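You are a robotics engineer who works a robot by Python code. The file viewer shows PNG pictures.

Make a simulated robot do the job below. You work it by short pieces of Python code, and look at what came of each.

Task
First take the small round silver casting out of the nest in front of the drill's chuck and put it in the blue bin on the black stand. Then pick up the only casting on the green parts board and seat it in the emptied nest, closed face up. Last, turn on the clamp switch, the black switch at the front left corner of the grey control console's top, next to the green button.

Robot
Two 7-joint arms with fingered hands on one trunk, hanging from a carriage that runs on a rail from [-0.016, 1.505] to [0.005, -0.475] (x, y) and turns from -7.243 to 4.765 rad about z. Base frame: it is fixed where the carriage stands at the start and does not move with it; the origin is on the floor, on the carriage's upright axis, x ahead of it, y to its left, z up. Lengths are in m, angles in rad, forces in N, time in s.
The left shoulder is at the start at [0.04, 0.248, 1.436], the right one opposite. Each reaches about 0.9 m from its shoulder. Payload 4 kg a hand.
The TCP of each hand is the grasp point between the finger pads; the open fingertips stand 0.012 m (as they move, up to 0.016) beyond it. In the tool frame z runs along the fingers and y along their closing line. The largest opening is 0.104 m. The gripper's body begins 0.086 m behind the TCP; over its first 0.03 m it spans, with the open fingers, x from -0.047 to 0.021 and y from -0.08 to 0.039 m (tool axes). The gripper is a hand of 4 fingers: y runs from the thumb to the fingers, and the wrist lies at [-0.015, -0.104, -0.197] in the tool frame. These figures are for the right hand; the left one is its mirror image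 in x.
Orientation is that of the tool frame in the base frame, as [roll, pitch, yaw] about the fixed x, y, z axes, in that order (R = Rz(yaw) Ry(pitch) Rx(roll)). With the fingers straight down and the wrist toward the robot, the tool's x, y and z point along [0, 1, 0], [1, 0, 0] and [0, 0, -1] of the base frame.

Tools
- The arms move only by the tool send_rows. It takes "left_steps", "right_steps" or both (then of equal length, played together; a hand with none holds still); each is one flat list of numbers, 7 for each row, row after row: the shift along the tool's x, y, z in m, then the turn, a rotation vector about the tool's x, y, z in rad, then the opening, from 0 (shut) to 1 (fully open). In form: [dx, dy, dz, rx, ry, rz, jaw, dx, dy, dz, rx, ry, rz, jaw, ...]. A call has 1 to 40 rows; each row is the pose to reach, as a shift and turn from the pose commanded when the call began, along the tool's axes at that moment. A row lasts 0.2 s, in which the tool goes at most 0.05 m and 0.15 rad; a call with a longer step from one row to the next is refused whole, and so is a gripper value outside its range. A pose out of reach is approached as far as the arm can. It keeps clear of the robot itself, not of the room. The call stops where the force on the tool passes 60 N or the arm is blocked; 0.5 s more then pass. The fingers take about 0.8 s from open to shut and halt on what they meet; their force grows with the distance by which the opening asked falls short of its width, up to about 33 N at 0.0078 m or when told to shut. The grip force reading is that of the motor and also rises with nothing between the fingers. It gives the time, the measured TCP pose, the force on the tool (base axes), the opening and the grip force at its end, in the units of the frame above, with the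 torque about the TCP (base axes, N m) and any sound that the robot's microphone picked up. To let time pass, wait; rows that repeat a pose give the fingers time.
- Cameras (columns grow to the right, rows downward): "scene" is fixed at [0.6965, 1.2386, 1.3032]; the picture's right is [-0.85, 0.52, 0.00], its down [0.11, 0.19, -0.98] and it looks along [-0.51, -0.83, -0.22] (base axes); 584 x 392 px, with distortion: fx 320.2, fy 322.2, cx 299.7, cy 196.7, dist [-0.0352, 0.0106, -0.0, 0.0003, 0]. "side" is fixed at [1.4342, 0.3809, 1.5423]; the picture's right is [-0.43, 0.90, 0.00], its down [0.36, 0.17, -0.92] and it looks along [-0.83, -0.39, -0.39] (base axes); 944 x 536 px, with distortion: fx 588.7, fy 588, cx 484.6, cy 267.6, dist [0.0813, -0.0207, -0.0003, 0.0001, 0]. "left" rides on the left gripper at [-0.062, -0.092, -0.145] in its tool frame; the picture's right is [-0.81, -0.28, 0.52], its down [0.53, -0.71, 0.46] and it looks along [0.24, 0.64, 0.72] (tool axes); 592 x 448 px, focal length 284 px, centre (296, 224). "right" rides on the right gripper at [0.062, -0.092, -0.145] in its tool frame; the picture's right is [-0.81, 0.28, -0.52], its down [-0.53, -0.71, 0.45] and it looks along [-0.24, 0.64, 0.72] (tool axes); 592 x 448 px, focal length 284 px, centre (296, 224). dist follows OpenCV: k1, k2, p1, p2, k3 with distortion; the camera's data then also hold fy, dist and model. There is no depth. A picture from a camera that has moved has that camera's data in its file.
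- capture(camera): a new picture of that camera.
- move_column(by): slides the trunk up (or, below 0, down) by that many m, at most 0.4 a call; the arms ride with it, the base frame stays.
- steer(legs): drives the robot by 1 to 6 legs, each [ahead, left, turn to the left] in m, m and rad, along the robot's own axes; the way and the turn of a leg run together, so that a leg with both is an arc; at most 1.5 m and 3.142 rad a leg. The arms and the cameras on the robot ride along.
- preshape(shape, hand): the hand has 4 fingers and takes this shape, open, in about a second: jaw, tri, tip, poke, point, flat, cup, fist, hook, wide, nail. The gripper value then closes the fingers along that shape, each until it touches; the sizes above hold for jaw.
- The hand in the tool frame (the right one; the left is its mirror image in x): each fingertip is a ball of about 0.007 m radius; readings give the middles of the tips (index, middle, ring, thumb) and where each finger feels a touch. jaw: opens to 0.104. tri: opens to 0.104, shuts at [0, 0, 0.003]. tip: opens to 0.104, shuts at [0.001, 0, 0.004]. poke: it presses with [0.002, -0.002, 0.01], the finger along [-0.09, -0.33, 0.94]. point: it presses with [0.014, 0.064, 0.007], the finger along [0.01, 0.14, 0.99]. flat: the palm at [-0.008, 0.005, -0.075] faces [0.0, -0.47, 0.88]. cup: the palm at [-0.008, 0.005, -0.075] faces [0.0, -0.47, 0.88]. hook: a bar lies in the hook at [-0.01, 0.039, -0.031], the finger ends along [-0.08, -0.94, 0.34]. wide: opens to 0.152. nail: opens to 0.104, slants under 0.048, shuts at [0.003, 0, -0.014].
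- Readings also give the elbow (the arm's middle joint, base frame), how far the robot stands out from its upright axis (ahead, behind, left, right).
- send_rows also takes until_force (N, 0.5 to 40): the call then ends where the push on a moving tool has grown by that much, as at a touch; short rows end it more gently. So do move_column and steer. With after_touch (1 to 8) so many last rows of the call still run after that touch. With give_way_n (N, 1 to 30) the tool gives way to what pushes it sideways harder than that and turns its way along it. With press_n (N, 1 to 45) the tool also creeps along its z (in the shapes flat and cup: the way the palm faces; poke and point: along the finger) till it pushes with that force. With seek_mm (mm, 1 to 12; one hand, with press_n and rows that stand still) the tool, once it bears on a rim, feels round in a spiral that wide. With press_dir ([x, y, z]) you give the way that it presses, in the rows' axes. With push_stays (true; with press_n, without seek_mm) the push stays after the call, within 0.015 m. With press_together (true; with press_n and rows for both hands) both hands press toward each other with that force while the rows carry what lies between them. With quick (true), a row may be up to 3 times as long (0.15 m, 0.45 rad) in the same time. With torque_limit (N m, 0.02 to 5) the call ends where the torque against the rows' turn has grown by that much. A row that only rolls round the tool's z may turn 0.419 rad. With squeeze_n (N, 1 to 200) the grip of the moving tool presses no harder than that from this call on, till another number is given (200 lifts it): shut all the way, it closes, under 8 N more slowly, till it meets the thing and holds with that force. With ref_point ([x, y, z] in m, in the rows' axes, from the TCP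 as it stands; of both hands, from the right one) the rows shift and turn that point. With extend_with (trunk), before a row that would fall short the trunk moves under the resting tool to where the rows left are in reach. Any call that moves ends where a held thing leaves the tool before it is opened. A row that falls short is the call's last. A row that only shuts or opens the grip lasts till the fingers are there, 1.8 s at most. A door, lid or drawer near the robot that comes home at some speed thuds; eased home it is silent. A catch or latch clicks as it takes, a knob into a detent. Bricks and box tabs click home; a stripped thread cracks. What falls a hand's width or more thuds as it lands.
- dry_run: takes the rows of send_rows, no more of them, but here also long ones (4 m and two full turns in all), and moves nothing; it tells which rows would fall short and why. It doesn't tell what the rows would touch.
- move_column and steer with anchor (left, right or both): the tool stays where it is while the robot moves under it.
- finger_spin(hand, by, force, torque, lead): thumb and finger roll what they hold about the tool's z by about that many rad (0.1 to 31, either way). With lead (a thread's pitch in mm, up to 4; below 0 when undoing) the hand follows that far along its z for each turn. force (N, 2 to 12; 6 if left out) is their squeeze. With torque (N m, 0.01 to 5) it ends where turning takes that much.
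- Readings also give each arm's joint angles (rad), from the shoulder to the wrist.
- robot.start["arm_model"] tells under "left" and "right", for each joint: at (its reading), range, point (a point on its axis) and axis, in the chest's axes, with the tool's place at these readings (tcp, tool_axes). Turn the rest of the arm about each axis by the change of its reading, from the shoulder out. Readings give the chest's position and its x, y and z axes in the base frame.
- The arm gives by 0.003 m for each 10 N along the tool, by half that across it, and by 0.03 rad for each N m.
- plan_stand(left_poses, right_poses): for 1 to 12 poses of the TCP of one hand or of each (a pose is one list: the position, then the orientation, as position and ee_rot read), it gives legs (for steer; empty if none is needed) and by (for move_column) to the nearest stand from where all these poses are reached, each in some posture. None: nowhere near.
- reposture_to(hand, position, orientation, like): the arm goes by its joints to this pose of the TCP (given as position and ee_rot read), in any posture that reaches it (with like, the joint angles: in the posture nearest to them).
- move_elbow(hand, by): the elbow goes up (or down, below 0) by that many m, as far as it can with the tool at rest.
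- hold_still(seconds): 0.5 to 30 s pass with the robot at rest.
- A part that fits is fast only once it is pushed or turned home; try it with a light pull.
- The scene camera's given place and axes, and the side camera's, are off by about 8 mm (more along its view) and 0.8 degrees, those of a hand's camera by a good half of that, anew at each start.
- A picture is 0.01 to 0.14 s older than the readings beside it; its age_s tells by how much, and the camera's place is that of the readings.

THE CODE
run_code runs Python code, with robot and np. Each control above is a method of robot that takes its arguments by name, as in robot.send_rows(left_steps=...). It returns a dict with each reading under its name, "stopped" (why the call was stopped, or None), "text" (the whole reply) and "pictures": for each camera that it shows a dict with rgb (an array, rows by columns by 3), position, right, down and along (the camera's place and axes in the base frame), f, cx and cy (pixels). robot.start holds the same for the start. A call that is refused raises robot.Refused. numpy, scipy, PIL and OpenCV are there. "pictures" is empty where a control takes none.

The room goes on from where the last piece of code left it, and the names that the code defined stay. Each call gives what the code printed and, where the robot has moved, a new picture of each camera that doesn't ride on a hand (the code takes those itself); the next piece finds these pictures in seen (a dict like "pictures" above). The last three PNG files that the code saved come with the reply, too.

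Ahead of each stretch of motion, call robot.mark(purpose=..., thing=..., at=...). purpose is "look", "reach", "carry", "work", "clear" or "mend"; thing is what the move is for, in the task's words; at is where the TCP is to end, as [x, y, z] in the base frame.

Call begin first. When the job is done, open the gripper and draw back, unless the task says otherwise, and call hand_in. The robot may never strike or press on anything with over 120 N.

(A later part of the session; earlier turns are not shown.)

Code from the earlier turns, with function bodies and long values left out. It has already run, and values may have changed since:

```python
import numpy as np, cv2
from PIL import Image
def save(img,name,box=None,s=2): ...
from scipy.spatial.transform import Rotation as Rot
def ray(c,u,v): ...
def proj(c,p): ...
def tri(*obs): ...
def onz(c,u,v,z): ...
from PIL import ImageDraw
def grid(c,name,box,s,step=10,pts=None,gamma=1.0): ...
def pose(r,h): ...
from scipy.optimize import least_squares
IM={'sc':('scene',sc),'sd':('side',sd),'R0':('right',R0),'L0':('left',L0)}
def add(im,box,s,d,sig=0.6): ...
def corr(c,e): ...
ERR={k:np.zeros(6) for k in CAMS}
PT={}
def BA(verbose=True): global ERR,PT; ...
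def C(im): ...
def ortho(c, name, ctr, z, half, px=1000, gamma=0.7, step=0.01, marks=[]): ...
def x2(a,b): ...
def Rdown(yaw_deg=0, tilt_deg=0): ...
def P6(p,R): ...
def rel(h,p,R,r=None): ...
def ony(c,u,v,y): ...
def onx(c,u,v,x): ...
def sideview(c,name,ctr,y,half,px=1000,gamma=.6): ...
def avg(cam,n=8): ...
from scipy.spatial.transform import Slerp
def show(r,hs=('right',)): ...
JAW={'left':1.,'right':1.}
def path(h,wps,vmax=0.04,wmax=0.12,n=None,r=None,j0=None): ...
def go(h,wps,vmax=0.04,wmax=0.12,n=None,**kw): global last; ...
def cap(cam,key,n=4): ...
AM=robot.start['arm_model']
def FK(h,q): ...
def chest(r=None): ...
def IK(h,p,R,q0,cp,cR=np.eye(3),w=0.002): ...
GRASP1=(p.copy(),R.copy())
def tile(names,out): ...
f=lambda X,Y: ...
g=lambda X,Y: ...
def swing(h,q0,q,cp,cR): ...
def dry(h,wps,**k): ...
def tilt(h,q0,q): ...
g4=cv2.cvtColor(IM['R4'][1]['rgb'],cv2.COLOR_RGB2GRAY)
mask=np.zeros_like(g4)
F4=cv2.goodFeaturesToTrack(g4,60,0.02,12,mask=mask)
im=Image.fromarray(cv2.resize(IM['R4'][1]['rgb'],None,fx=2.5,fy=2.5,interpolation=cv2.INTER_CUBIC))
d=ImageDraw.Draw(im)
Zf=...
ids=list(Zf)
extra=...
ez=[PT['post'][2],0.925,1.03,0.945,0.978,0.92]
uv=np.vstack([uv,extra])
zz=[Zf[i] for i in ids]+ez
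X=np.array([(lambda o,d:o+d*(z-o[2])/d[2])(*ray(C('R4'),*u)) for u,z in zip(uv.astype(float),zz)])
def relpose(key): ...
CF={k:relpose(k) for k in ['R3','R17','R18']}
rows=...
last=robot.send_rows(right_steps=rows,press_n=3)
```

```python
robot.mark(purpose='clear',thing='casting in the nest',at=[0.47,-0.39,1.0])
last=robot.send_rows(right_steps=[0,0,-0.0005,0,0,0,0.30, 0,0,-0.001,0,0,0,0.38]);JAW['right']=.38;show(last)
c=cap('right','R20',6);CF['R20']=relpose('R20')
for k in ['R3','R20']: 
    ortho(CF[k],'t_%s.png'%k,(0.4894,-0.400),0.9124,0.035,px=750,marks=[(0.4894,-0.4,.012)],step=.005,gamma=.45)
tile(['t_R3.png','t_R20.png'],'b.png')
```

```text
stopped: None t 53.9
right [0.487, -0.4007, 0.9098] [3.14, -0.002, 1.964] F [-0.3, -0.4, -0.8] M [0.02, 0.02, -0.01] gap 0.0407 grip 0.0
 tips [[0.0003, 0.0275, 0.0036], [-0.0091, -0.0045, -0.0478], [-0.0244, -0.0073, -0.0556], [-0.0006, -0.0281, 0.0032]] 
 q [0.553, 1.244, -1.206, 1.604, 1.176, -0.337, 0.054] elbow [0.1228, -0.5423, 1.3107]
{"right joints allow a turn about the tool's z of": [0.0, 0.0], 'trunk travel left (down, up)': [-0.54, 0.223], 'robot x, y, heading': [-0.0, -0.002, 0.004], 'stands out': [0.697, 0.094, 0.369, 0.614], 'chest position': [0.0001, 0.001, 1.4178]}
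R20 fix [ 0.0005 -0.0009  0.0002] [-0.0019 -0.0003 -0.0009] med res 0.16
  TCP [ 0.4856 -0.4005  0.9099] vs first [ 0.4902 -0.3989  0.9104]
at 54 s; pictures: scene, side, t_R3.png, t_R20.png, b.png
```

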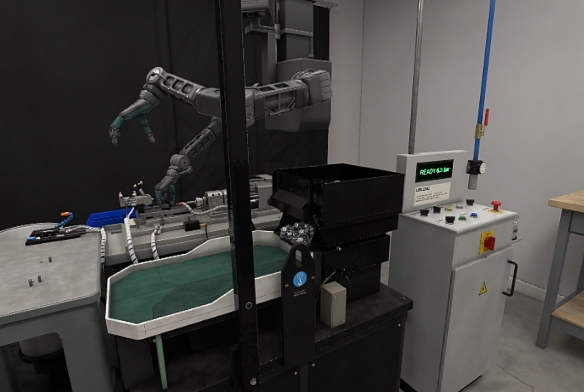

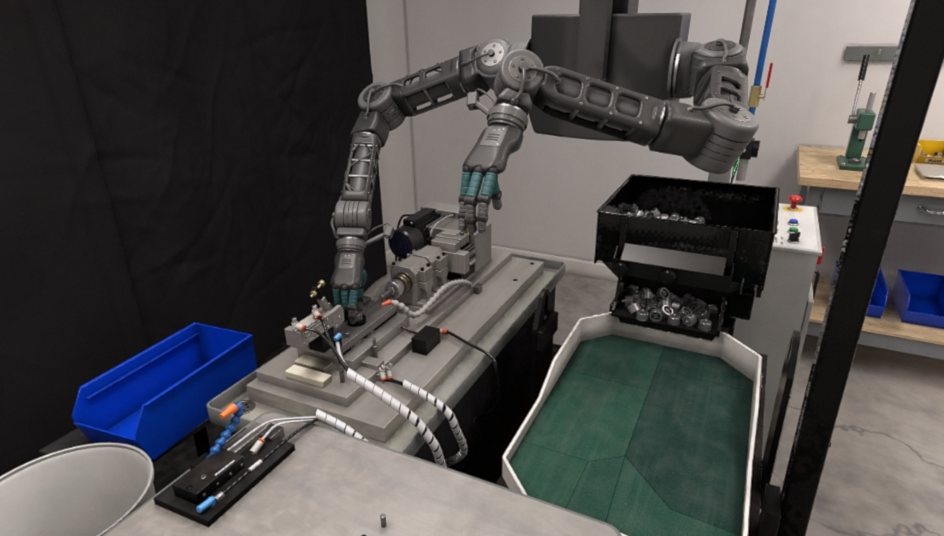

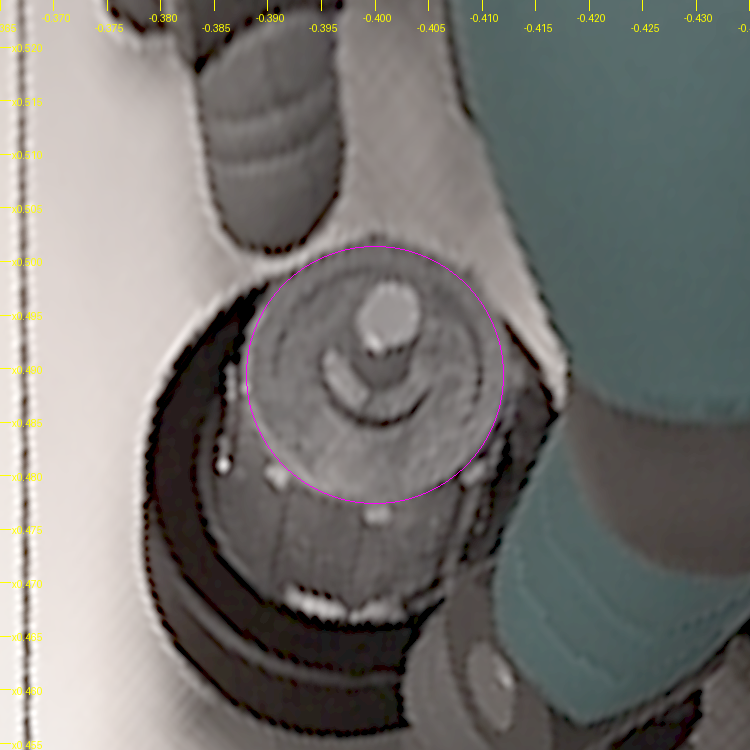

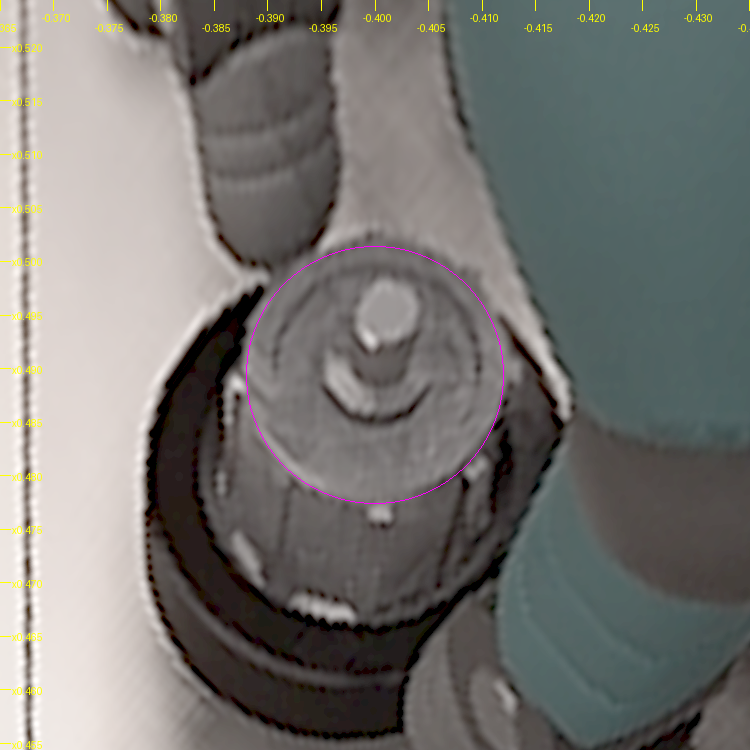

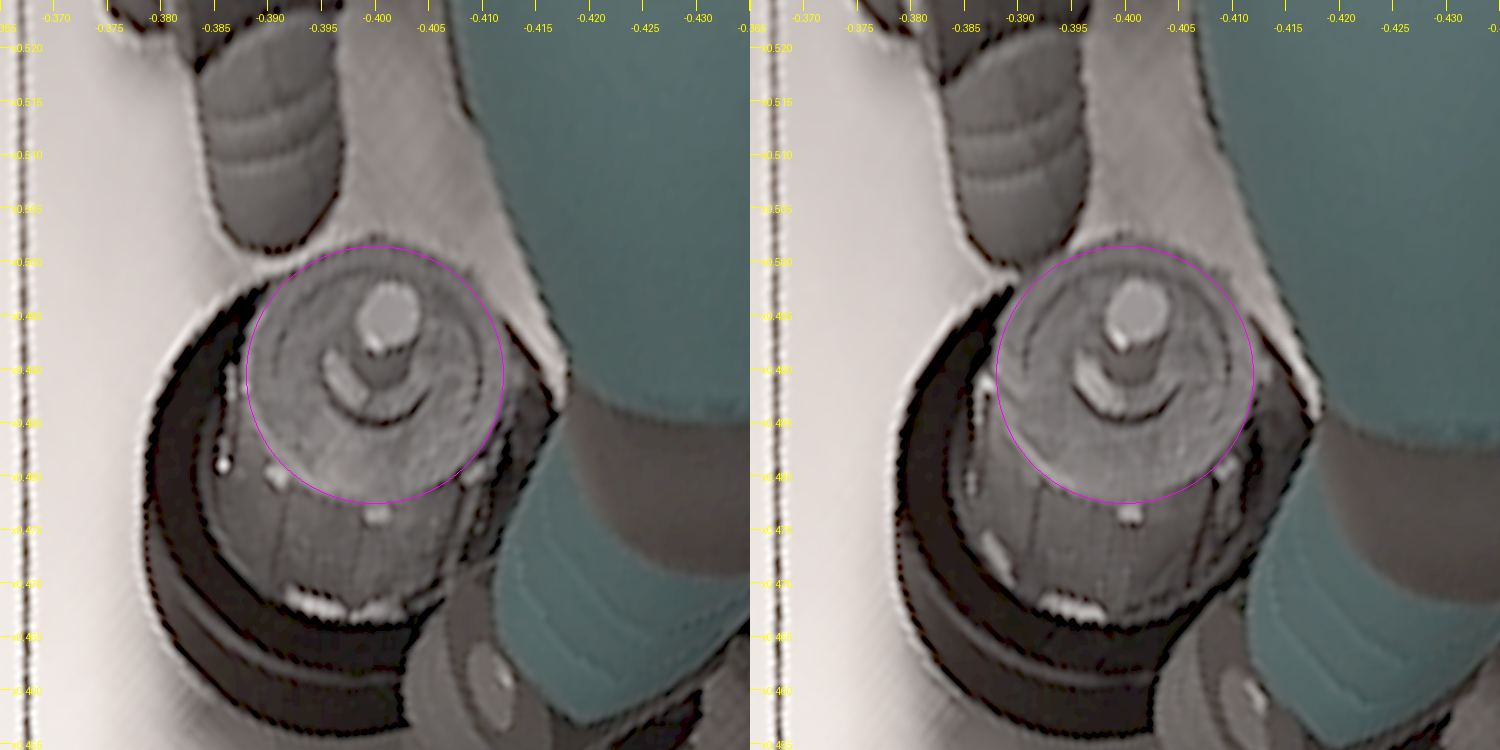

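```python
cc=C('sc');cs=C('sd')
print('panel',ony(cc,406.5,155.5,0.28),ony(cc,467,151,0.28),onx(cc,397,154.5,-0.40),'pole',x2(ray(cc,414,80),ray(cs,748,15)))
print('post',[x2(ray(cc,*a),ray(cs,*b)) for a in [(219,100),(245,100)] for b in [(858,180),(898,180)]])
def jac(h,q):
    p,R,_=FK(h,q);J=np.zeros((6,7))
    for i in range(7):
        d=np.zeros(7);d[i]=1e-5;p2,R2,_=FK(h,q+d);J[:3,i]=(p2-p)/1e-5;J[3:,i]=Rot.from_matrix(R2@R.T).as_rotvec()/1e-5
    return J
def track(h,q,wps,cp,cR,n=12):
    q=np.array(q,float);out=[q.copy()];rg=np.array(AM[h]['range']);err=0
    for (p1,R1,*_) in wps:
        p1=cR.T@(np.array(p1)-cp);R1=cR.T@R1;p0,R0_,_=FK(h,q);sl=Slerp([0,1],Rot.from_matrix([R0_,R1]))
        for t in np.linspace(0,1,n+1)[1:]:
            pt=p0+(p1-p0)*t;Rt=sl(t).as_matrix()
            for it in range(2):
                p,R,_=FK(h,q);e=np.r_[pt-p,Rot.from_matrix(Rt@R.T).as_rotvec()];J=jac(h,q)
                q=np.clip(q+J.T@np.linalg.solve(J@J.T+1e-5*np.eye(6),e),rg[:,0],rg[:,1])
            err=max(err,np.linalg.norm(FK(h,q)[0]-pt));out.append(q.copy())
    return np.array(out),err
o,e=track('right',[0.068,1.121,-0.506,2.117,0.663,-0.895,0.52],[((0.443,-0.05,0.98),Rdown(24)),((0.436,0.115,0.925),Rdown(29)),((0.434,0.1576,0.874),Rdown(30))],np.array([0,0,1.417]),np.eye(3))
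print(o[-1].round(2),'real [0.365,-0.037,-1.086,1.306,-0.072,-0.976,0.654]')
o,e=track('right',[0.548,-0.056,-1.384,1.012,0.054,-0.733,0.864],[((0.44,0.11,0.925),Rdown(32)),((0.45,-0.10,0.99),Rdown(27)),((0.47,-0.33,0.995),Rdown(23)),((0.49,-0.399,0.9424),Rdown(22.5))],np.array([0,0,1.417]),np.eye(3))
print(o[-1].round(2),'real [0.588,1.299,-1.192,1.677,1.187,-0.387,0.077]')
scA=corr(avg('scene',10),ERR['scene']);sdA=corr(avg('side',10),ERR['side'])
grid(scA,'t1.png',(425,205,475,235),16,step=5,gamma=.7);grid(sdA,'t2.png',(770,218,820,248),16,step=5,gamma=.7);tile(['t1.png','t2.png'],'a.png')
ortho(scA,'t1.png',PT['sw'],0.922,0.06,px=600);ortho(sdA,'t2.png',PT['sw'],0.922,0.06,px=600);tile(['t1.png','t2.png'],'b.png')
```

```text
panel [-0.4132  0.28    1.1525] [-0.8589  0.28    1.1505] [-0.4     0.2379  1.1538] pole [-0.446  0.265]
post [array([0.467, 0.499]), array([0.48 , 0.541]), array([0.408, 0.506]), array([0.425, 0.55 ])]
[ 0.38 -0.04 -1.1   1.29 -0.06 -0.97  0.67] real [0.365,-0.037,-1.086,1.306,-0.072,-0.976,0.654]
[ 0.58  1.28 -1.17  1.68  1.17 -0.4   0.08] real [0.588,1.299,-1.192,1.677,1.187,-0.387,0.077]
at 54 s; pictures: t1.png, t2.png, b.png
```

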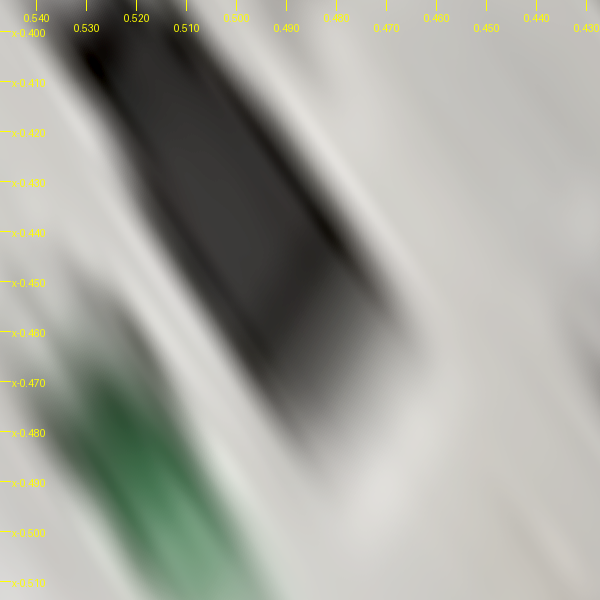

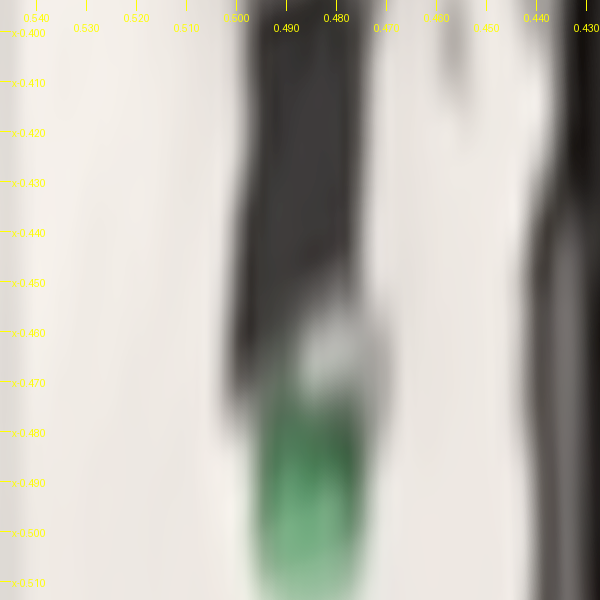

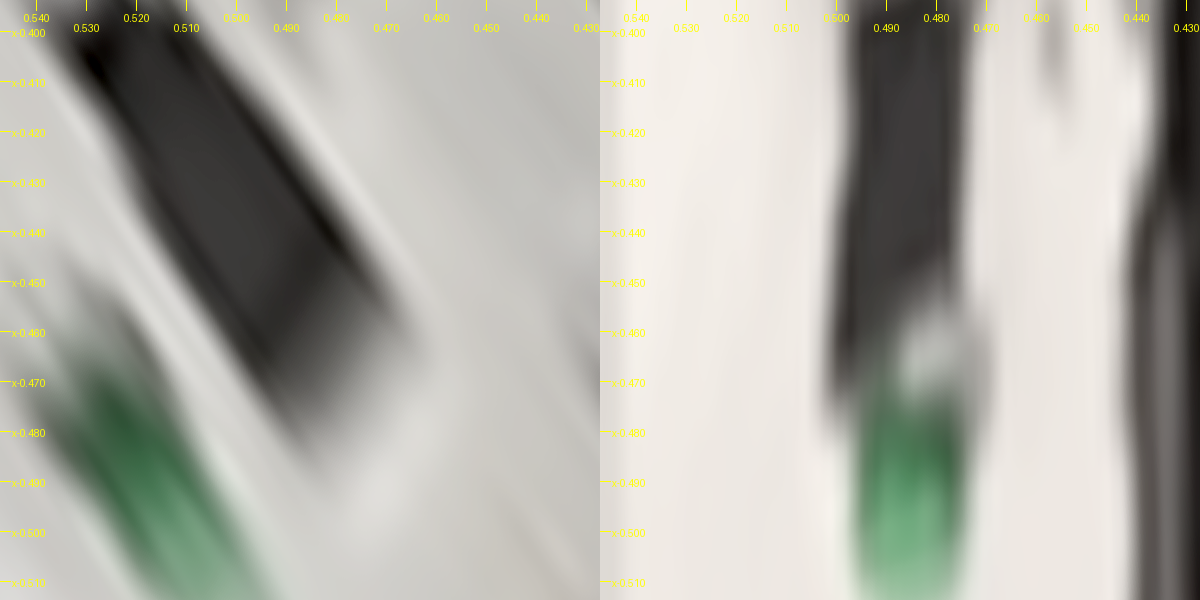

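```python
BOX={'post':((0.40,0.49,0),(0.485,0.555,3)),'hopper':((-0.255,0.035,0),(0.13,0.42,1.112)),'chute':((0.1,0.05,0),(0.21,0.4,1.06)),'panel':((-0.86,0.21,0),(-0.398,0.285,1.156)),'pole':((-0.461,0.25,0),(-0.431,0.28,3)),
     'console':((-0.86,0.21,0),(-0.398,0.56,0.897)),'drill':((-0.25,-0.58,0),(0.3,-0.32,1.03)),'clamp':((0.54,-0.42,0),(0.7,-0.32,1.04)),'hose':((-0.93,0.26,0),(-0.86,0.33,3))}
def body(h,q):
    p,R,P_=FK(h,q);s=1 if h=='right' else -1;out=[]
    for t in np.linspace(0,1,4): out.append((*(P_[1]+(P_[3]-P_[1])*t),0.065,0))
    out.append((*P_[1],0.09,0));out.append((*P_[3],0.085,1))
    for t in np.linspace(.2,1,5): out.append((*(P_[3]+(P_[5]-P_[3])*t),0.055,2))
    for v,r in [((0.062*s,-0.092,-0.145),.035),((-0.012*s,-0.055,-0.135),.045),((-0.012*s,0.01,-0.09),.045),((-0.01*s,0.05,-0.035),.03),((0,-0.05,-0.035),.02)]: out.append((*(p+R@np.array(v)),r,3))
    return np.array(out)
def clear(B,cp,cR):
    W=B[:,:3]@cR.T+cp;best=(9,'',0)
    for n,(lo,hi) in BOX.items():
        d=np.linalg.norm(np.maximum(np.maximum(np.array(lo)-W,W-np.array(hi)),0),axis=1)-B[:,3]
        if n=='console': d=np.where(B[:,4]==3,9,d)
        i=d.argmin()
        if d[i]<best[0]: best=(round(float(d[i]),3),n,int(B[i,4]))
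    return best
Rz=lambda a:Rot.from_euler('z',a,degrees=True).as_matrix()
SW=np.array([-0.4537,0.487,0.917]);rgL=np.array(AM['left']['range'])
qL0=np.array(last['left_joint angles']);cp0=np.array([0,0,1.418])
import time;t0=time.time()
for pre,yw in [((0.47,0.2,1.22),30),((0.42,0.3,1.2),55)]:
  oA,eA=track('left',qL0,[(pre,Rdown(yw))],cp0,np.eye(3),n=10)
  print('pre',pre,oA[-1].round(2),'elbow',(FK('left',oA[-1])[2][3]+cp0).round(2),min(clear(body('left',q),cp0,np.eye(3)) for q in oA))
  B=body('left',oA[-1])
  for th in (45,60,75,90):
    for y0 in (0,0.12,0.25):
        cp=np.array([0,y0,1.418]);cR=Rz(th)
        cT=min([clear(B,cp0,Rz(a)) for a in np.linspace(0,th,12)]+[clear(B,np.array([0,y,1.418]),cR) for y in np.linspace(0,y0,5)])
        o,e=track('left',oA[-1],[(SW+[0.1,0.09,0.2],Rdown(180)),(SW+[0,0,0.07],Rdown(225)),(SW,Rdown(225)),(SW,Rdown(135))],cp,cR,n=8)
        cl=min(clear(body('left',q),cp,cR) for q in o);m=np.minimum(o-rgL[:,0],rgL[:,1]-o).min(0)
        print(th,y0,'turn',cT,'arm',cl,'err %.3f'%e,'margin %.2f j%d'%(m.min(),m.argmin()+1),o[24].round(1),o[-1].round(1))
print(time.time()-t0)
```

```text
pre (0.47, 0.2, 1.22) [ 1.04  0.85 -1.02  2.27  0.7  -1.97  1.57] elbow [0.25 0.47 1.31] (0.04, 'post', 1)
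45 0 turn (0.045, 'post', 3) arm (-0.011, 'pole', 1) err 0.007 margin 0.00 j4 [ 0.6  1.8 -1.8  1.6  1.6 -1.   3. ] [ 0.5  1.8 -2.   1.9 -0.1 -0.8  3. ]
45 0.12 turn (0.045, 'post', 3) arm (0.046, 'pole', 1) err 0.082 margin 0.00 j3 [ 1.1  2.  -2.4  1.9  1.2 -1.   3. ] [ 1.   2.  -2.6  2.1 -0.4 -0.9  3. ]
45 0.25 turn (0.045, 'post', 3) arm (0.037, 'pole', 1) err 0.228 margin 0.00 j2 [ 1.5  2.6 -2.6  2.1  0.7 -1.3  3. ] [ 1.2  2.6 -2.6  2.2 -0.8 -0.9  2.8]
60 0 turn (0.044, 'post', 3) arm (-0.043, 'pole', 1) err 0.003 margin 0.00 j6 [ 0.4  1.5 -1.3  1.6  1.4 -1.3  3. ] [ 0.2  1.7 -1.5  1.9  0.2 -0.8  2.6]
60 0.12 turn (0.044, 'post', 3) arm (0.019, 'pole', 0) err 0.016 margin 0.00 j4 [ 0.6  1.7 -1.7  1.9  1.3 -1.1  3. ] [ 0.4  1.8 -1.9  2.1 -0.2 -1.   2.9]
60 0.25 turn (0.044, 'post', 3) arm (0.029, 'pole', 1) err 0.127 margin 0.00 j3 [ 1.6  2.2 -2.6  2.2  0.8 -1.4  3. ] [ 0.9  1.8 -2.6  2.2 -0.5 -1.2  3. ]
75 0 turn (0.007, 'pole', 1) arm (-0.066, 'pole', 1) err 0.004 margin 0.00 j6 [ 0.4  1.1 -0.9  1.4  1.  -1.7  2.8] [ 0.3  1.5 -1.1  1.9  0.3 -1.   2.1]
75 0.12 turn (0.007, 'pole', 1) arm (-0.062, 'pole', 0) err 0.015 margin 0.00 j6 [ 0.4  1.4 -1.2  1.8  1.2 -1.5  3. ] [ 0.2  1.7 -1.4  2.1  0.1 -1.   2.5]
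75 0.25 turn (0.007, 'pole', 1) arm (0.046, 'pole', 0) err 0.042 margin 0.00 j4 [ 0.6  1.6 -1.7  2.1  1.  -1.3  3. ] [ 0.4  1.7 -1.9  2.3 -0.3 -1.1  2.8]
90 0 turn (-0.071, 'pole', 1) arm (-0.085, 'pole', 1) err 0.009 margin 0.00 j6 [ 0.7  0.7 -1.   1.1  0.7 -1.9  2.6] [ 0.6  1.2 -1.3  1.7  0.4 -1.1  1.8]
90 0.12 turn (-0.071, 'pole', 1) arm (-0.064, 'pole', 0) err 0.023 margin 0.00 j6 [ 0.6  1.1 -1.1  1.6  0.9 -1.8  2.9] [ 0.5  1.4 -1.4  2.   0.2 -1.1  2. ]
90 0.25 turn (-0.071, 'pole', 1) arm (-0.049, 'pole', 0) err 0.031 margin 0.00 j6 [ 0.4  1.3 -1.2  2.   1.  -1.6  3. ] [ 0.3  1.6 -1.5  2.2 -0.1 -1.1  2.4]
pre (0.42, 0.3, 1.2) [ 0.94  1.12 -0.98  2.38  0.78 -2.01  1.91] elbow [0.18 0.53 1.33] (0.041, 'post', 1)
45 0 turn (0.043, 'post', 3) arm (-0.016, 'pole', 1) err 0.003 margin 0.00 j6 [ 0.6  1.8 -1.9  1.6  1.6 -1.   3. ] [ 0.5  1.9 -2.1  1.9 -0.1 -0.8  3. ]
45 0.12 turn (0.043, 'post', 3) arm (0.045, 'pole', 1) err 0.069 margin 0.00 j3 [ 1.1  2.  -2.4  1.9  1.2 -1.   3. ] [ 1.   2.  -2.6  2.1 -0.4 -0.9  3. ]
45 0.25 turn (0.043, 'post', 3) arm (0.037, 'pole', 1) err 0.228 margin 0.00 j2 [ 1.5  2.6 -2.6  2.1  0.7 -1.3  3. ] [ 1.2  2.6 -2.6  2.2 -0.8 -0.9  2.8]
60 0 turn (0.047, 'post', 3) arm (-0.045, 'pole', 1) err 0.000 margin 0.00 j6 [ 0.5  1.5 -1.3  1.6  1.4 -1.3  3. ] [ 0.3  1.7 -1.5  1.9  0.2 -0.8  2.6]
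60 0.12 turn (0.047, 'post', 3) arm (0.018, 'pole', 0) err 0.008 margin 0.00 j6 [ 0.6  1.7 -1.7  1.9  1.3 -1.2  3. ] [ 0.4  1.8 -1.9  2.1 -0.2 -1.   2.9]
60 0.25 turn (0.047, 'post', 3) arm (0.031, 'pole', 1) err 0.121 margin 0.00 j3 [ 1.6  2.2 -2.6  2.2  0.8 -1.4  3. ] [ 0.9  1.8 -2.6  2.2 -0.5 -1.2  3. ]
75 0 turn (-0.051, 'pole', 1) arm (-0.065, 'pole', 1) err 0.000 margin 0.00 j6 [ 0.5  1.1 -1.   1.4  1.  -1.7  2.9] [ 0.3  1.5 -1.2  1.9  0.3 -1.   2.1]
75 0.12 turn (-0.051, 'pole', 1) arm (-0.063, 'pole', 0) err 0.005 margin 0.00 j6 [ 0.4  1.4 -1.2  1.8  1.2 -1.5  3. ] [ 0.2  1.7 -1.4  2.1  0.1 -1.   2.5]
75 0.25 turn (-0.051, 'pole', 1) arm (0.047, 'pole', 0) err 0.042 margin 0.00 j4 [ 0.6  1.6 -1.7  2.1  1.  -1.3  3. ] [ 0.4  1.7 -1.9  2.3 -0.3 -1.1  2.8]
90 0 turn (-0.054, 'pole', 2) arm (-0.085, 'pole', 1) err 0.007 margin 0.00 j6 [ 0.7  0.7 -1.   1.1  0.8 -1.8  2.7] [ 0.7  1.2 -1.3  1.7  0.4 -1.1  1.8]
90 0.12 turn (-0.065, 'pole', 0) arm (-0.065, 'pole', 0) err 0.019 margin 0.00 j6 [ 0.6  1.1 -1.2  1.6  1.  -1.8  2.9] [ 0.6  1.4 -1.5  2.   0.2 -1.1  2.1]
90 0.25 turn (-0.065, 'pole', 0) arm (-0.049, 'pole', 0) err 0.021 margin 0.00 j6 [ 0.4  1.3 -1.2  2.   1.  -1.6  3. ] [ 0.3  1.6 -1.5  2.2 -0.1 -1.1  2.4]
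7.284871339797974
at 54 s; pictures: none, as the robot has not moved
```

```python
rgR=np.array(AM['right']['range']);qR0=np.array(last['right_joint angles'])
def swivel(h,q,dz):
    q=q.copy();z0=FK(h,q)[2][3][2];p0,R0_,_=FK(h,q);out=[q.copy()]
    for i in range(200):
        J=jac(h,q);n=np.linalg.svd(J)[2][-1];g=FK(h,q+1e-4*n)[2][3][2]-FK(h,q)[2][3][2]
        if abs(g)<2e-6: break
        q=q+0.03*n*np.sign(g)*np.sign(dz)
        p,R,_=FK(h,q);q=q+np.linalg.pinv(J)@np.r_[p0-p,Rot.from_matrix(R0_@R.T).as_rotvec()];out.append(q.copy())
        if (FK(h,q)[2][3][2]-z0-dz)*np.sign(dz)>0: break
    return np.array(out)
def rad(B): r=np.hypot(B[:,0],B[:,1])+B[:,3];return round(r.max(),3),int(B[r.argmax(),4])
BL=body('left',qL0)
for tuck,yw,de in [((0.33,-0.08,1.03),35,0),((0.36,0.0,1.03),45,0),((0.33,-0.15,1.03),30,-0.06),((0.33,-0.22,1.04),22,-0.12),((0.30,-0.28,1.06),22,-0.16)]:
    oA,eA=track('right',qR0,[((0.487,-0.40,0.98),Rdown(22)),(tuck,Rdown(yw))],cp0,np.eye(3),n=8)
    if de: oA=np.vstack([oA,swivel('right',oA[-1],de)])
    B=body('right',oA[-1]);print('tuck',tuck,oA[-1].round(2),'elbow',(FK('right',oA[-1])[2][3]+cp0).round(2),'rad',rad(B),'end clear',clear(B,cp0,np.eye(3)))
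    for dz in (0.15,):
      for th in (-180,):
        cp=cp0+[0,0,dz];cR=Rz(th)
        cT=min(clear(B,cp,Rz(a)) for a in np.linspace(0,th,40));cL=min(clear(BL,cp,Rz(a)) for a in np.linspace(0,th,40))
        o,e=track('right',oA[-1],[((-0.30,0.33,tuck[2]+dz-0.01),Rdown(205)),((-0.38,0.47,1.12),Rdown(218)),(SW+[0,0,0.07],Rdown(225)),(SW,Rdown(225)),(SW,Rdown(180)),(SW,Rdown(135))],cp,cR,n=8)
        cl=min(clear(body('right',q),cp,cR) for q in o);m=np.minimum(o-rgR[:,0],rgR[:,1]-o).min(0)
        print('  ',dz,th,'turn',cT,cL,'arm',cl,'err %.3f'%e,'margin %.2f j%d'%(m.min(),m.argmin()+1),o[32].round(2),o[40].round(2),o[-1].round(2))
```

```text
tuck (0.33, -0.08, 1.03) [ 0.49  0.93 -1.23  2.41  0.3  -1.15  0.81] elbow [ 0.15 -0.49  1.23] rad (np.float64(0.598), 1) end clear (0.115, 'drill', 1)
   0.15 -180 turn (-0.085, 'pole', 1) (0.117, 'post', 1) arm (0.014, 'pole', 3) err 0.314 margin 0.00 j1 [ 0.77  0.86 -1.85  0.68  0.03  0.64  1.06] [ 0.4   1.   -1.24  1.12  0.32 -0.11  1.08] [ 0.13  0.79 -0.7   1.23  0.04 -0.78  1.57]
tuck (0.36, 0.0, 1.03) [ 0.62  0.66 -1.27  2.21  0.42 -1.17  0.64] elbow [ 0.21 -0.42  1.2 ] rad (np.float64(0.557), 1) end clear (0.086, 'drill', 1)
   0.15 -180 turn (-0.056, 'pole', 1) (0.117, 'post', 1) arm (0.009, 'pole', 3) err 0.280 margin 0.00 j1 [ 0.66  0.87 -1.57  0.68  2.86 -0.65 -1.97] [ 0.54  1.02 -1.48  1.12  2.86  0.11 -1.38] [ 0.62  0.95 -1.56  1.28  2.86  0.78 -1.09]
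tuck (0.33, -0.15, 1.03) [-0.06  0.99 -0.66  2.47  0.34 -1.09  0.59] elbow [ 0.05 -0.51  1.22] rad (np.float64(0.598), 1) end clear (0.109, 'drill', 1)
   0.15 -180 turn (-0.082, 'pole', 1) (0.117, 'post', 1) arm (-0.01, 'pole', 3) err 0.259 margin 0.02 j3 [ 0.35  0.76 -0.69  0.68 -1.11  0.79  1.43] [ 1.35  1.1  -2.55  1.56  0.15  0.07  1.93] [ 0.94  0.9  -2.08  1.23  0.25 -0.7   2.31]
tuck (0.33, -0.22, 1.04) [-0.49  0.95 -0.15  2.51  0.42 -1.06  0.47] elbow [-0.02 -0.51  1.23] rad (np.float64(0.594), 1) end clear (0.073, 'drill', 3)
   0.15 -180 turn (-0.083, 'pole', 1) (0.117, 'post', 1) arm (0.03, 'panel', 3) err 0.064 margin 0.00 j1 [ 0.44  0.82 -0.98  0.68  2.31 -0.72 -1.78] [ 0.7   1.01 -1.73  1.13  2.48  0.14 -0.83] [ 0.88  0.92 -1.98  1.28  2.86  0.75 -0.87]
tuck (0.3, -0.28, 1.06) [ 2.21  2.2  -2.77  2.51  0.63 -0.91  0.29] elbow [-0.09 -0.52  1.29] rad (np.float64(0.61), 1) end clear (0.034, 'drill', 3)
   0.15 -180 turn (-0.085, 'pole', 1) (0.117, 'post', 1) arm (0.037, 'panel', 3) err 0.063 margin -0.20 j3 [ 0.65  0.87 -1.56  0.68  2.86 -0.65 -1.96] [ 0.54  1.02 -1.48  1.12  2.86  0.11 -1.38] [ 0.62  0.95 -1.56  1.28  2.86  0.78 -1.09]
at 54 s; pictures: none, as the robot has not moved
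```

```python
for tuck,yw,dz in [((0.33,-0.42,1.165),22,0),((0.33,-0.50,1.165),10,0),((0.33,-0.40,1.08),22,0.085),((0.33,-0.48,1.08),15,0.085),((0.32,-0.55,1.165),0,0)]:
    oA,eA=track('right',qR0,[((0.487,-0.40,0.98),Rdown(22)),((0.42,(tuck[1]-0.4)/2,tuck[2]-0.02),Rdown((22+yw)/2)),(tuck,Rdown(yw))],cp0,np.eye(3),n=8)
    B=body('right',oA[-1]);print('tuck',tuck,dz,oA[-1].round(2),'err %.3f'%eA,'elbow',(FK('right',oA[-1])[2][3]+cp0).round(2),'rad',rad(B))
    for ya,yb in [(-0.27,0.05),(-0.27,0.11)]:
        cR=Rz(-180);cp=cp0+[0,yb,dz]
        seq=[(cp0+[0,y,dz],np.eye(3)) for y in np.linspace(0,ya,6)]+[(cp0+[0,ya,dz],Rz(a)) for a in np.linspace(0,-180,60)]
        seq2=[(cp0+[0,y,dz],cR) for y in np.linspace(ya,yb,12)]
        o,e=track('right',oA[-1],[((-0.40,0.50,1.12),Rdown(218)),(SW+[0,0,0.07],Rdown(225)),(SW,Rdown(225)),(SW,Rdown(180)),(SW,Rdown(135))],cp,cR,n=10)
        cl=min(clear(body('right',q),cp,cR) for q in o);m=np.minimum(o-rgR[:,0],rgR[:,1]-o).min(0)
        print('  ',ya,yb,'turn',min(clear(B,*s) for s in seq),'slide',min(clear(B,*s) for s in seq2),'L',min(clear(BL,*s) for s in seq+seq2),'arm',cl,'err %.3f'%e,'margin %.2f j%d'%(m.min(),m.argmin()+1),'\n      ',o[30].round(2),o[40].round(2),o[-1].round(2))
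```

```text
tuck (0.33, -0.42, 1.165) 0 [ 0.79  2.16 -1.22  2.39  1.74 -0.41 -0.18] err 0.000 elbow [-0.06 -0.53  1.54] rad (np.float64(0.623), 1)
   -0.27 0.05 turn (0.052, 'pole', 1) slide (0.017, 'panel', 3) L (0.102, 'pole', 3) arm (0.029, 'hopper', 2) err 0.000 margin 0.12 j4 
       [ 0.7   1.31 -1.38  1.49  2.17 -0.46 -1.2 ] [ 0.6   1.36 -1.35  1.76  0.41 -0.44  1.15] [ 0.53  1.21 -1.22  1.81  0.31 -1.11  1.82]
   -0.27 0.11 turn (0.052, 'pole', 1) slide (0.017, 'panel', 3) L (0.055, 'pole', 3) arm (0.026, 'hopper', 2) err 0.000 margin 0.12 j4 
       [ 0.6   1.27 -1.26  1.62  1.8  -0.42 -0.83] [ 0.34  1.25 -1.04  1.85  0.35 -0.61  1.12] [ 0.28  1.03 -0.91  1.86  0.2  -1.28  1.73]
tuck (0.33, -0.5, 1.165) 0 [ 0.82  2.2  -1.29  2.25  1.83 -0.39 -0.2 ] err 0.000 elbow [-0.08 -0.53  1.54] rad (np.float64(0.66), 3)
   -0.27 0.05 turn (0.014, 'panel', 3) slide (0.017, 'panel', 3) L (0.102, 'pole', 3) arm (0.03, 'hopper', 2) err 0.000 margin 0.26 j4 
       [ 0.73  1.31 -1.42  1.49  2.19 -0.46 -1.21] [ 0.63  1.36 -1.39  1.76  0.4  -0.43  1.16] [ 0.56  1.21 -1.26  1.81  0.31 -1.1   1.84]
   -0.27 0.11 turn (0.014, 'panel', 3) slide (0.017, 'panel', 3) L (0.055, 'pole', 3) arm (0.027, 'hopper', 2) err 0.000 margin 0.26 j4 
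       [ 0.62  1.27 -1.28  1.62  1.81 -0.41 -0.83] [ 0.36  1.26 -1.06  1.85  0.35 -0.61  1.13] [ 0.3   1.04 -0.93  1.86  0.2  -1.28  1.74]
tuck (0.33, -0.4, 1.08) 0.085 [ 0.61  1.97 -1.29  2.35  1.04 -0.26  0.4 ] err 0.000 elbow [-0.01 -0.56  1.5 ] rad (np.float64(0.644), 1)
   -0.27 0.05 turn (0.032, 'pole', 1) slide (0.017, 'panel', 3) L (0.102, 'pole', 3) arm (-0.022, 'hopper', 2) err 0.181 margin 0.16 j4 
       [ 0.41  1.08 -1.08  1.21  2.15 -0.51 -1.38] [-0.17  0.77 -0.22  1.5   0.61 -0.56  0.2 ] [-0.14  0.28  0.07  1.56 -0.21 -0.98  0.89]
   -0.27 0.11 turn (0.032, 'pole', 1) slide (0.017, 'panel', 3) L (0.055, 'pole', 3) arm (0.005, 'hopper', 2) err 0.000 margin 0.16 j4 
       [ 0.35  1.04 -1.01  1.36  1.82 -0.45 -1.06] [-0.01  0.92 -0.62  1.59  0.32 -0.55  0.78] [-0.08  0.56 -0.37  1.61 -0.15 -1.12  1.35]
tuck (0.33, -0.48, 1.08) 0.085 [ 0.55  2.04 -1.3   2.2   1.62 -0.15 -0.11] err 0.000 elbow [-0.02 -0.55  1.53] rad (np.float64(0.642), 3)
   -0.27 0.05 turn (0.017, 'panel', 3) slide (0.017, 'panel', 3) L (0.102, 'pole', 3) arm (0.016, 'panel', 3) err 0.094 margin 0.00 j3 
       [ 0.56  1.1  -1.31  1.21  2.33 -0.46 -1.47] [ 1.32  1.02 -2.48  1.5   2.74  0.38 -0.76] [ 1.25  0.94 -2.34  1.65  2.86  0.94 -0.75]
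   -0.27 0.11 turn (0.017, 'panel', 3) slide (0.017, 'panel', 3) L (0.055, 'pole', 3) arm (0.01, 'hopper', 2) err 0.000 margin 0.32 j4 
       [ 0.44  1.06 -1.15  1.36  1.91 -0.4  -1.1 ] [ 0.06  0.97 -0.73  1.59  0.29 -0.53  0.88] [-0.03  0.65 -0.48  1.61 -0.1  -1.13  1.45]
tuck (0.32, -0.55, 1.165) 0 [ 0.81  2.24 -1.33  2.19  1.81 -0.36 -0.1 ] err 0.000 elbow [-0.08 -0.52  1.55] rad (np.float64(0.701), 3)
   -0.27 0.05 turn (-0.026, 'pole', 3) slide (0.022, 'panel', 3) L (0.102, 'pole', 3) arm (0.031, 'hopper', 2) err 0.000 margin 0.33 j4 
       [ 0.76  1.31 -1.45  1.49  2.2  -0.45 -1.21] [ 0.67  1.36 -1.43  1.76  0.4  -0.43  1.18] [ 0.6   1.22 -1.3   1.81  0.32 -1.1   1.85]
   -0.27 0.11 turn (-0.026, 'pole', 3) slide (0.022, 'panel', 3) L (0.055, 'pole', 3) arm (0.028, 'hopper', 2) err 0.000 margin 0.31 j4 
       [ 0.64  1.27 -1.31  1.62  1.81 -0.41 -0.83] [ 0.38  1.26 -1.09  1.85  0.34 -0.61  1.14] [ 0.32  1.05 -0.96  1.86  0.21 -1.28  1.75]
at 54 s; pictures: none, as the robot has not moved
```

```python
for qf in ([1.3,-0.2,-1.166,1.8,0.679,-1.58,1.063],[1.35,-0.25,-1.166,1.7,0.679,-1.58,1.063],[1.3,-0.1,-1.166,1.95,0.679,-1.58,1.063]):
    qf=np.array(qf);wl=[]
    for t in (0.33,0.66,1):
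        a,Rm,_=FK('left',qL0+(qf-qL0)*t);wl.append((a+cp0,Rm))
    oL,eL=track('left',qL0,wl,cp0,np.eye(3),n=6);B=body('left',oL[-1])
    print(wl[-1][0].round(3),Rot.from_matrix(wl[-1][1]).as_euler('xyz',degrees=True).round(),oL[-1].round(2),'elbow',(FK('left',oL[-1])[2][3]+cp0).round(2),'wrist',(FK('left',oL[-1])[2][5]+cp0).round(2),rad(B),min(clear(B,cp0,Rz(a)) for a in np.linspace(0,180,60)))
print()
for tuck,yw in [((0.50,-0.15,1.17),22),((0.50,-0.15,1.17),45),((0.47,-0.2,1.17),15),((0.52,-0.05,1.17),45),((0.55,-0.12,1.08),30)]:
    oA,eA=track('right',qR0,[((0.487,-0.40,0.98),Rdown(22)),((0.485,-0.33,1.06),Rdown(22)),(tuck,Rdown(yw))],cp0,np.eye(3),n=8)
    B=body('right',oA[-1]);print('tuck',tuck,yw,oA[-1].round(2),'q2max %.2f'%oA[:,1].max(),'elbow',(FK('right',oA[-1])[2][3]+cp0).round(2),'rad',rad(B))
    for th,yb in [(135,0.25),(150,0.15),(150,0.28)]:
        cR=Rz(th);cp=cp0+[0,yb,0]
        seq=[(cp0,Rz(a)) for a in np.linspace(0,th,50)];seq2=[(cp0+[0,y,0],cR) for y in np.linspace(0,yb,8)]
        o,e=track('right',oA[-1],[(SW+[0.02,0.02,0.13],Rdown(220)),(SW+[0,0,0.07],Rdown(225)),(SW,Rdown(225)),(SW,Rdown(180)),(SW,Rdown(135))],cp,cR,n=8)
        cl=min(clear(body('right',q),cp,cR) for q in o);m=np.minimum(o-rgR[:,0],rgR[:,1]-o).min(0)
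        print('  ',th,yb,'turn',min(clear(B,*s) for s in seq),'slide',min(clear(B,*s) for s in seq2),'arm',cl,'err %.3f'%e,'margin %.2f j%d'%(m.min(),m.argmin()+1),'q6min %.2f'%abs(o[:,5]).min(),o[24].round(1),o[-1].round(1))
```

```text
[ 0.354 -0.267  1.337] [170.   8.  50.] [ 1.35 -0.18 -1.19  1.8   0.72 -1.55  1.1 ] elbow [0.35 0.16 1.36] wrist [ 0.27 -0.15  1.51] (np.float64(0.517), 3) (0.005, 'pole', 3)
[ 0.368 -0.282  1.346] [170.   6.  52.] [ 1.39 -0.24 -1.19  1.7   0.71 -1.56  1.09] elbow [0.35 0.14 1.37] wrist [ 0.28 -0.17  1.52] (np.float64(0.537), 3) (-0.004, 'pole', 3)
[ 0.347 -0.236  1.343] [166.   6.  47.] [ 1.34 -0.08 -1.19  1.95  0.71 -1.56  1.09] elbow [0.35 0.19 1.35] wrist [ 0.26 -0.11  1.51] (np.float64(0.491), 3) (0.01, 'pole', 1)

tuck (0.5, -0.15, 1.17) 22 [ 0.94  0.94 -1.03  2.16  0.86 -1.27  0.72] q2max 1.38 elbow [ 0.22 -0.5   1.31] rad (np.float64(0.627), 1)
   135 0.25 turn (0.006, 'post', 1) slide (0.075, 'hopper', 3) arm (-0.001, 'hopper', 2) err 0.000 margin 0.27 j2 q6min 0.72 [ 0.9 -0.  -1.4  1.   1.4 -0.8 -0.8] [ 0.6 -0.1 -1.3  1.2 -0.1 -1.3  1.3]
   150 0.15 turn (0.005, 'post', 1) slide (0.085, 'pole', 3) arm (-0.005, 'hopper', 2) err 0.000 margin 0.36 j4 q6min 0.69 [ 0.8  0.4 -1.2  1.2  1.5 -0.8 -0.9] [ 0.6  0.3 -1.   1.4 -0.  -1.3  1.3]
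   150 0.28 turn (0.005, 'post', 1) slide (0.085, 'pole', 3) arm (0.009, 'hopper', 2) err 0.000 margin 0.36 j4 q6min 0.73 [ 0.8  0.3 -1.4  1.3  1.2 -0.8 -0.5] [ 0.5  0.1 -1.1  1.4 -0.2 -1.4  1.3]
tuck (0.5, -0.15, 1.17) 45 [ 0.97  0.99 -1.03  2.06  1.18 -1.1   0.2 ] q2max 1.38 elbow [ 0.21 -0.5   1.32] rad (np.float64(0.633), 1)
   135 0.25 turn (-0.0, 'post', 1) slide (0.081, 'hopper', 3) arm (-0.002, 'hopper', 2) err 0.000 margin 0.26 j2 q6min 0.73 [ 0.9 -0.  -1.3  1.   1.3 -0.8 -0.8] [ 0.6 -0.1 -1.2  1.2 -0.1 -1.3  1.3]
   150 0.15 turn (0.0, 'post', 1) slide (0.069, 'pole', 3) arm (-0.006, 'hopper', 2) err 0.000 margin 0.45 j4 q6min 0.70 [ 0.8  0.4 -1.2  1.2  1.4 -0.8 -0.9] [ 0.5  0.3 -1.   1.4 -0.  -1.3  1.2]
   150 0.28 turn (0.0, 'post', 1) slide (0.069, 'pole', 3) arm (0.008, 'hopper', 2) err 0.000 margin 0.45 j2 q6min 0.74 [ 0.8  0.3 -1.3  1.3  1.2 -0.8 -0.5] [ 0.5  0.  -1.1  1.4 -0.2 -1.4  1.3]
tuck (0.47, -0.2, 1.17) 15 [ 0.88  1.13 -0.99  2.29  0.85 -1.25  0.84] q2max 1.38 elbow [ 0.17 -0.53  1.33] rad (np.float64(0.644), 1)
   135 0.25 turn (-0.01, 'post', 1) slide (0.063, 'post', 1) arm (-0.001, 'hopper', 2) err 0.000 margin 0.23 j4 q6min 0.72 [ 0.9 -0.  -1.4  1.   1.4 -0.8 -0.8] [ 0.6 -0.1 -1.3  1.2 -0.1 -1.3  1.3]
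   150 0.15 turn (-0.011, 'post', 1) slide (0.073, 'hopper', 3) arm (-0.004, 'hopper', 2) err 0.000 margin 0.23 j4 q6min 0.68 [ 0.8  0.4 -1.2  1.2  1.5 -0.8 -0.9] [ 0.6  0.3 -1.   1.4  0.  -1.3  1.3]
   150 0.28 turn (-0.011, 'post', 1) slide (0.073, 'hopper', 3) arm (0.009, 'hopper', 2) err 0.000 margin 0.23 j4 q6min 0.73 [ 0.8  0.3 -1.4  1.3  1.2 -0.8 -0.5] [ 0.5  0.1 -1.1  1.4 -0.2 -1.4  1.4]
tuck (0.52, -0.05, 1.17) 45 [ 1.04  0.68 -1.1   1.93  1.01 -1.2   0.34] q2max 1.38 elbow [ 0.28 -0.43  1.29] rad (np.float64(0.598), 1)
   135 0.25 turn (0.034, 'post', 1) slide (0.077, 'hopper', 3) arm (-0.002, 'hopper', 2) err 0.000 margin 0.26 j2 q6min 0.73 [ 0.9 -0.  -1.3  1.   1.3 -0.8 -0.8] [ 0.6 -0.1 -1.2  1.2 -0.1 -1.3  1.3]
   150 0.15 turn (-0.013, 'pole', 3) slide (-0.013, 'pole', 3) arm (-0.006, 'hopper', 2) err 0.000 margin 0.58 j4 q6min 0.70 [ 0.8  0.4 -1.2  1.2  1.4 -0.8 -0.9] [ 0.5  0.3 -1.   1.4 -0.  -1.3  1.2]
   150 0.28 turn (-0.013, 'pole', 3) slide (-0.013, 'pole', 3) arm (0.008, 'hopper', 2) err 0.000 margin 0.45 j2 q6min 0.74 [ 0.8  0.3 -1.3  1.3  1.2 -0.8 -0.5] [ 0.5  0.  -1.1  1.4 -0.2 -1.4  1.3]
tuck (0.55, -0.12, 1.08) 30 [ 0.88  0.78 -1.12  1.86  0.8  -1.05  0.5 ] q2max 1.38 elbow [ 0.24 -0.46  1.27] rad (np.float64(0.637), 3)
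   135 0.25 turn (-0.005, 'post', 3) slide (0.021, 'hopper', 3) arm (-0.001, 'hopper', 2) err 0.000 margin 0.27 j2 q6min 0.72 [ 0.9 -0.  -1.4  1.   1.4 -0.8 -0.8] [ 0.6 -0.1 -1.3  1.2 -0.1 -1.3  1.3]
   150 0.15 turn (-0.004, 'post', 3) slide (0.062, 'panel', 3) arm (-0.004, 'hopper', 2) err 0.000 margin 0.65 j4 q6min 0.68 [ 0.8  0.4 -1.2  1.2  1.5 -0.8 -0.9] [ 0.6  0.3 -1.   1.4  0.  -1.3  1.3]
   150 0.28 turn (-0.004, 'post', 3) slide (0.062, 'panel', 3) arm (0.009, 'hopper', 2) err 0.000 margin 0.45 j2 q6min 0.73 [ 0.8  0.3 -1.4  1.3  1.2 -0.8 -0.5] [ 0.5  0.1 -1.1  1.4 -0.2 -1.4  1.4]
at 54 s; pictures: none, as the robot has not moved
```

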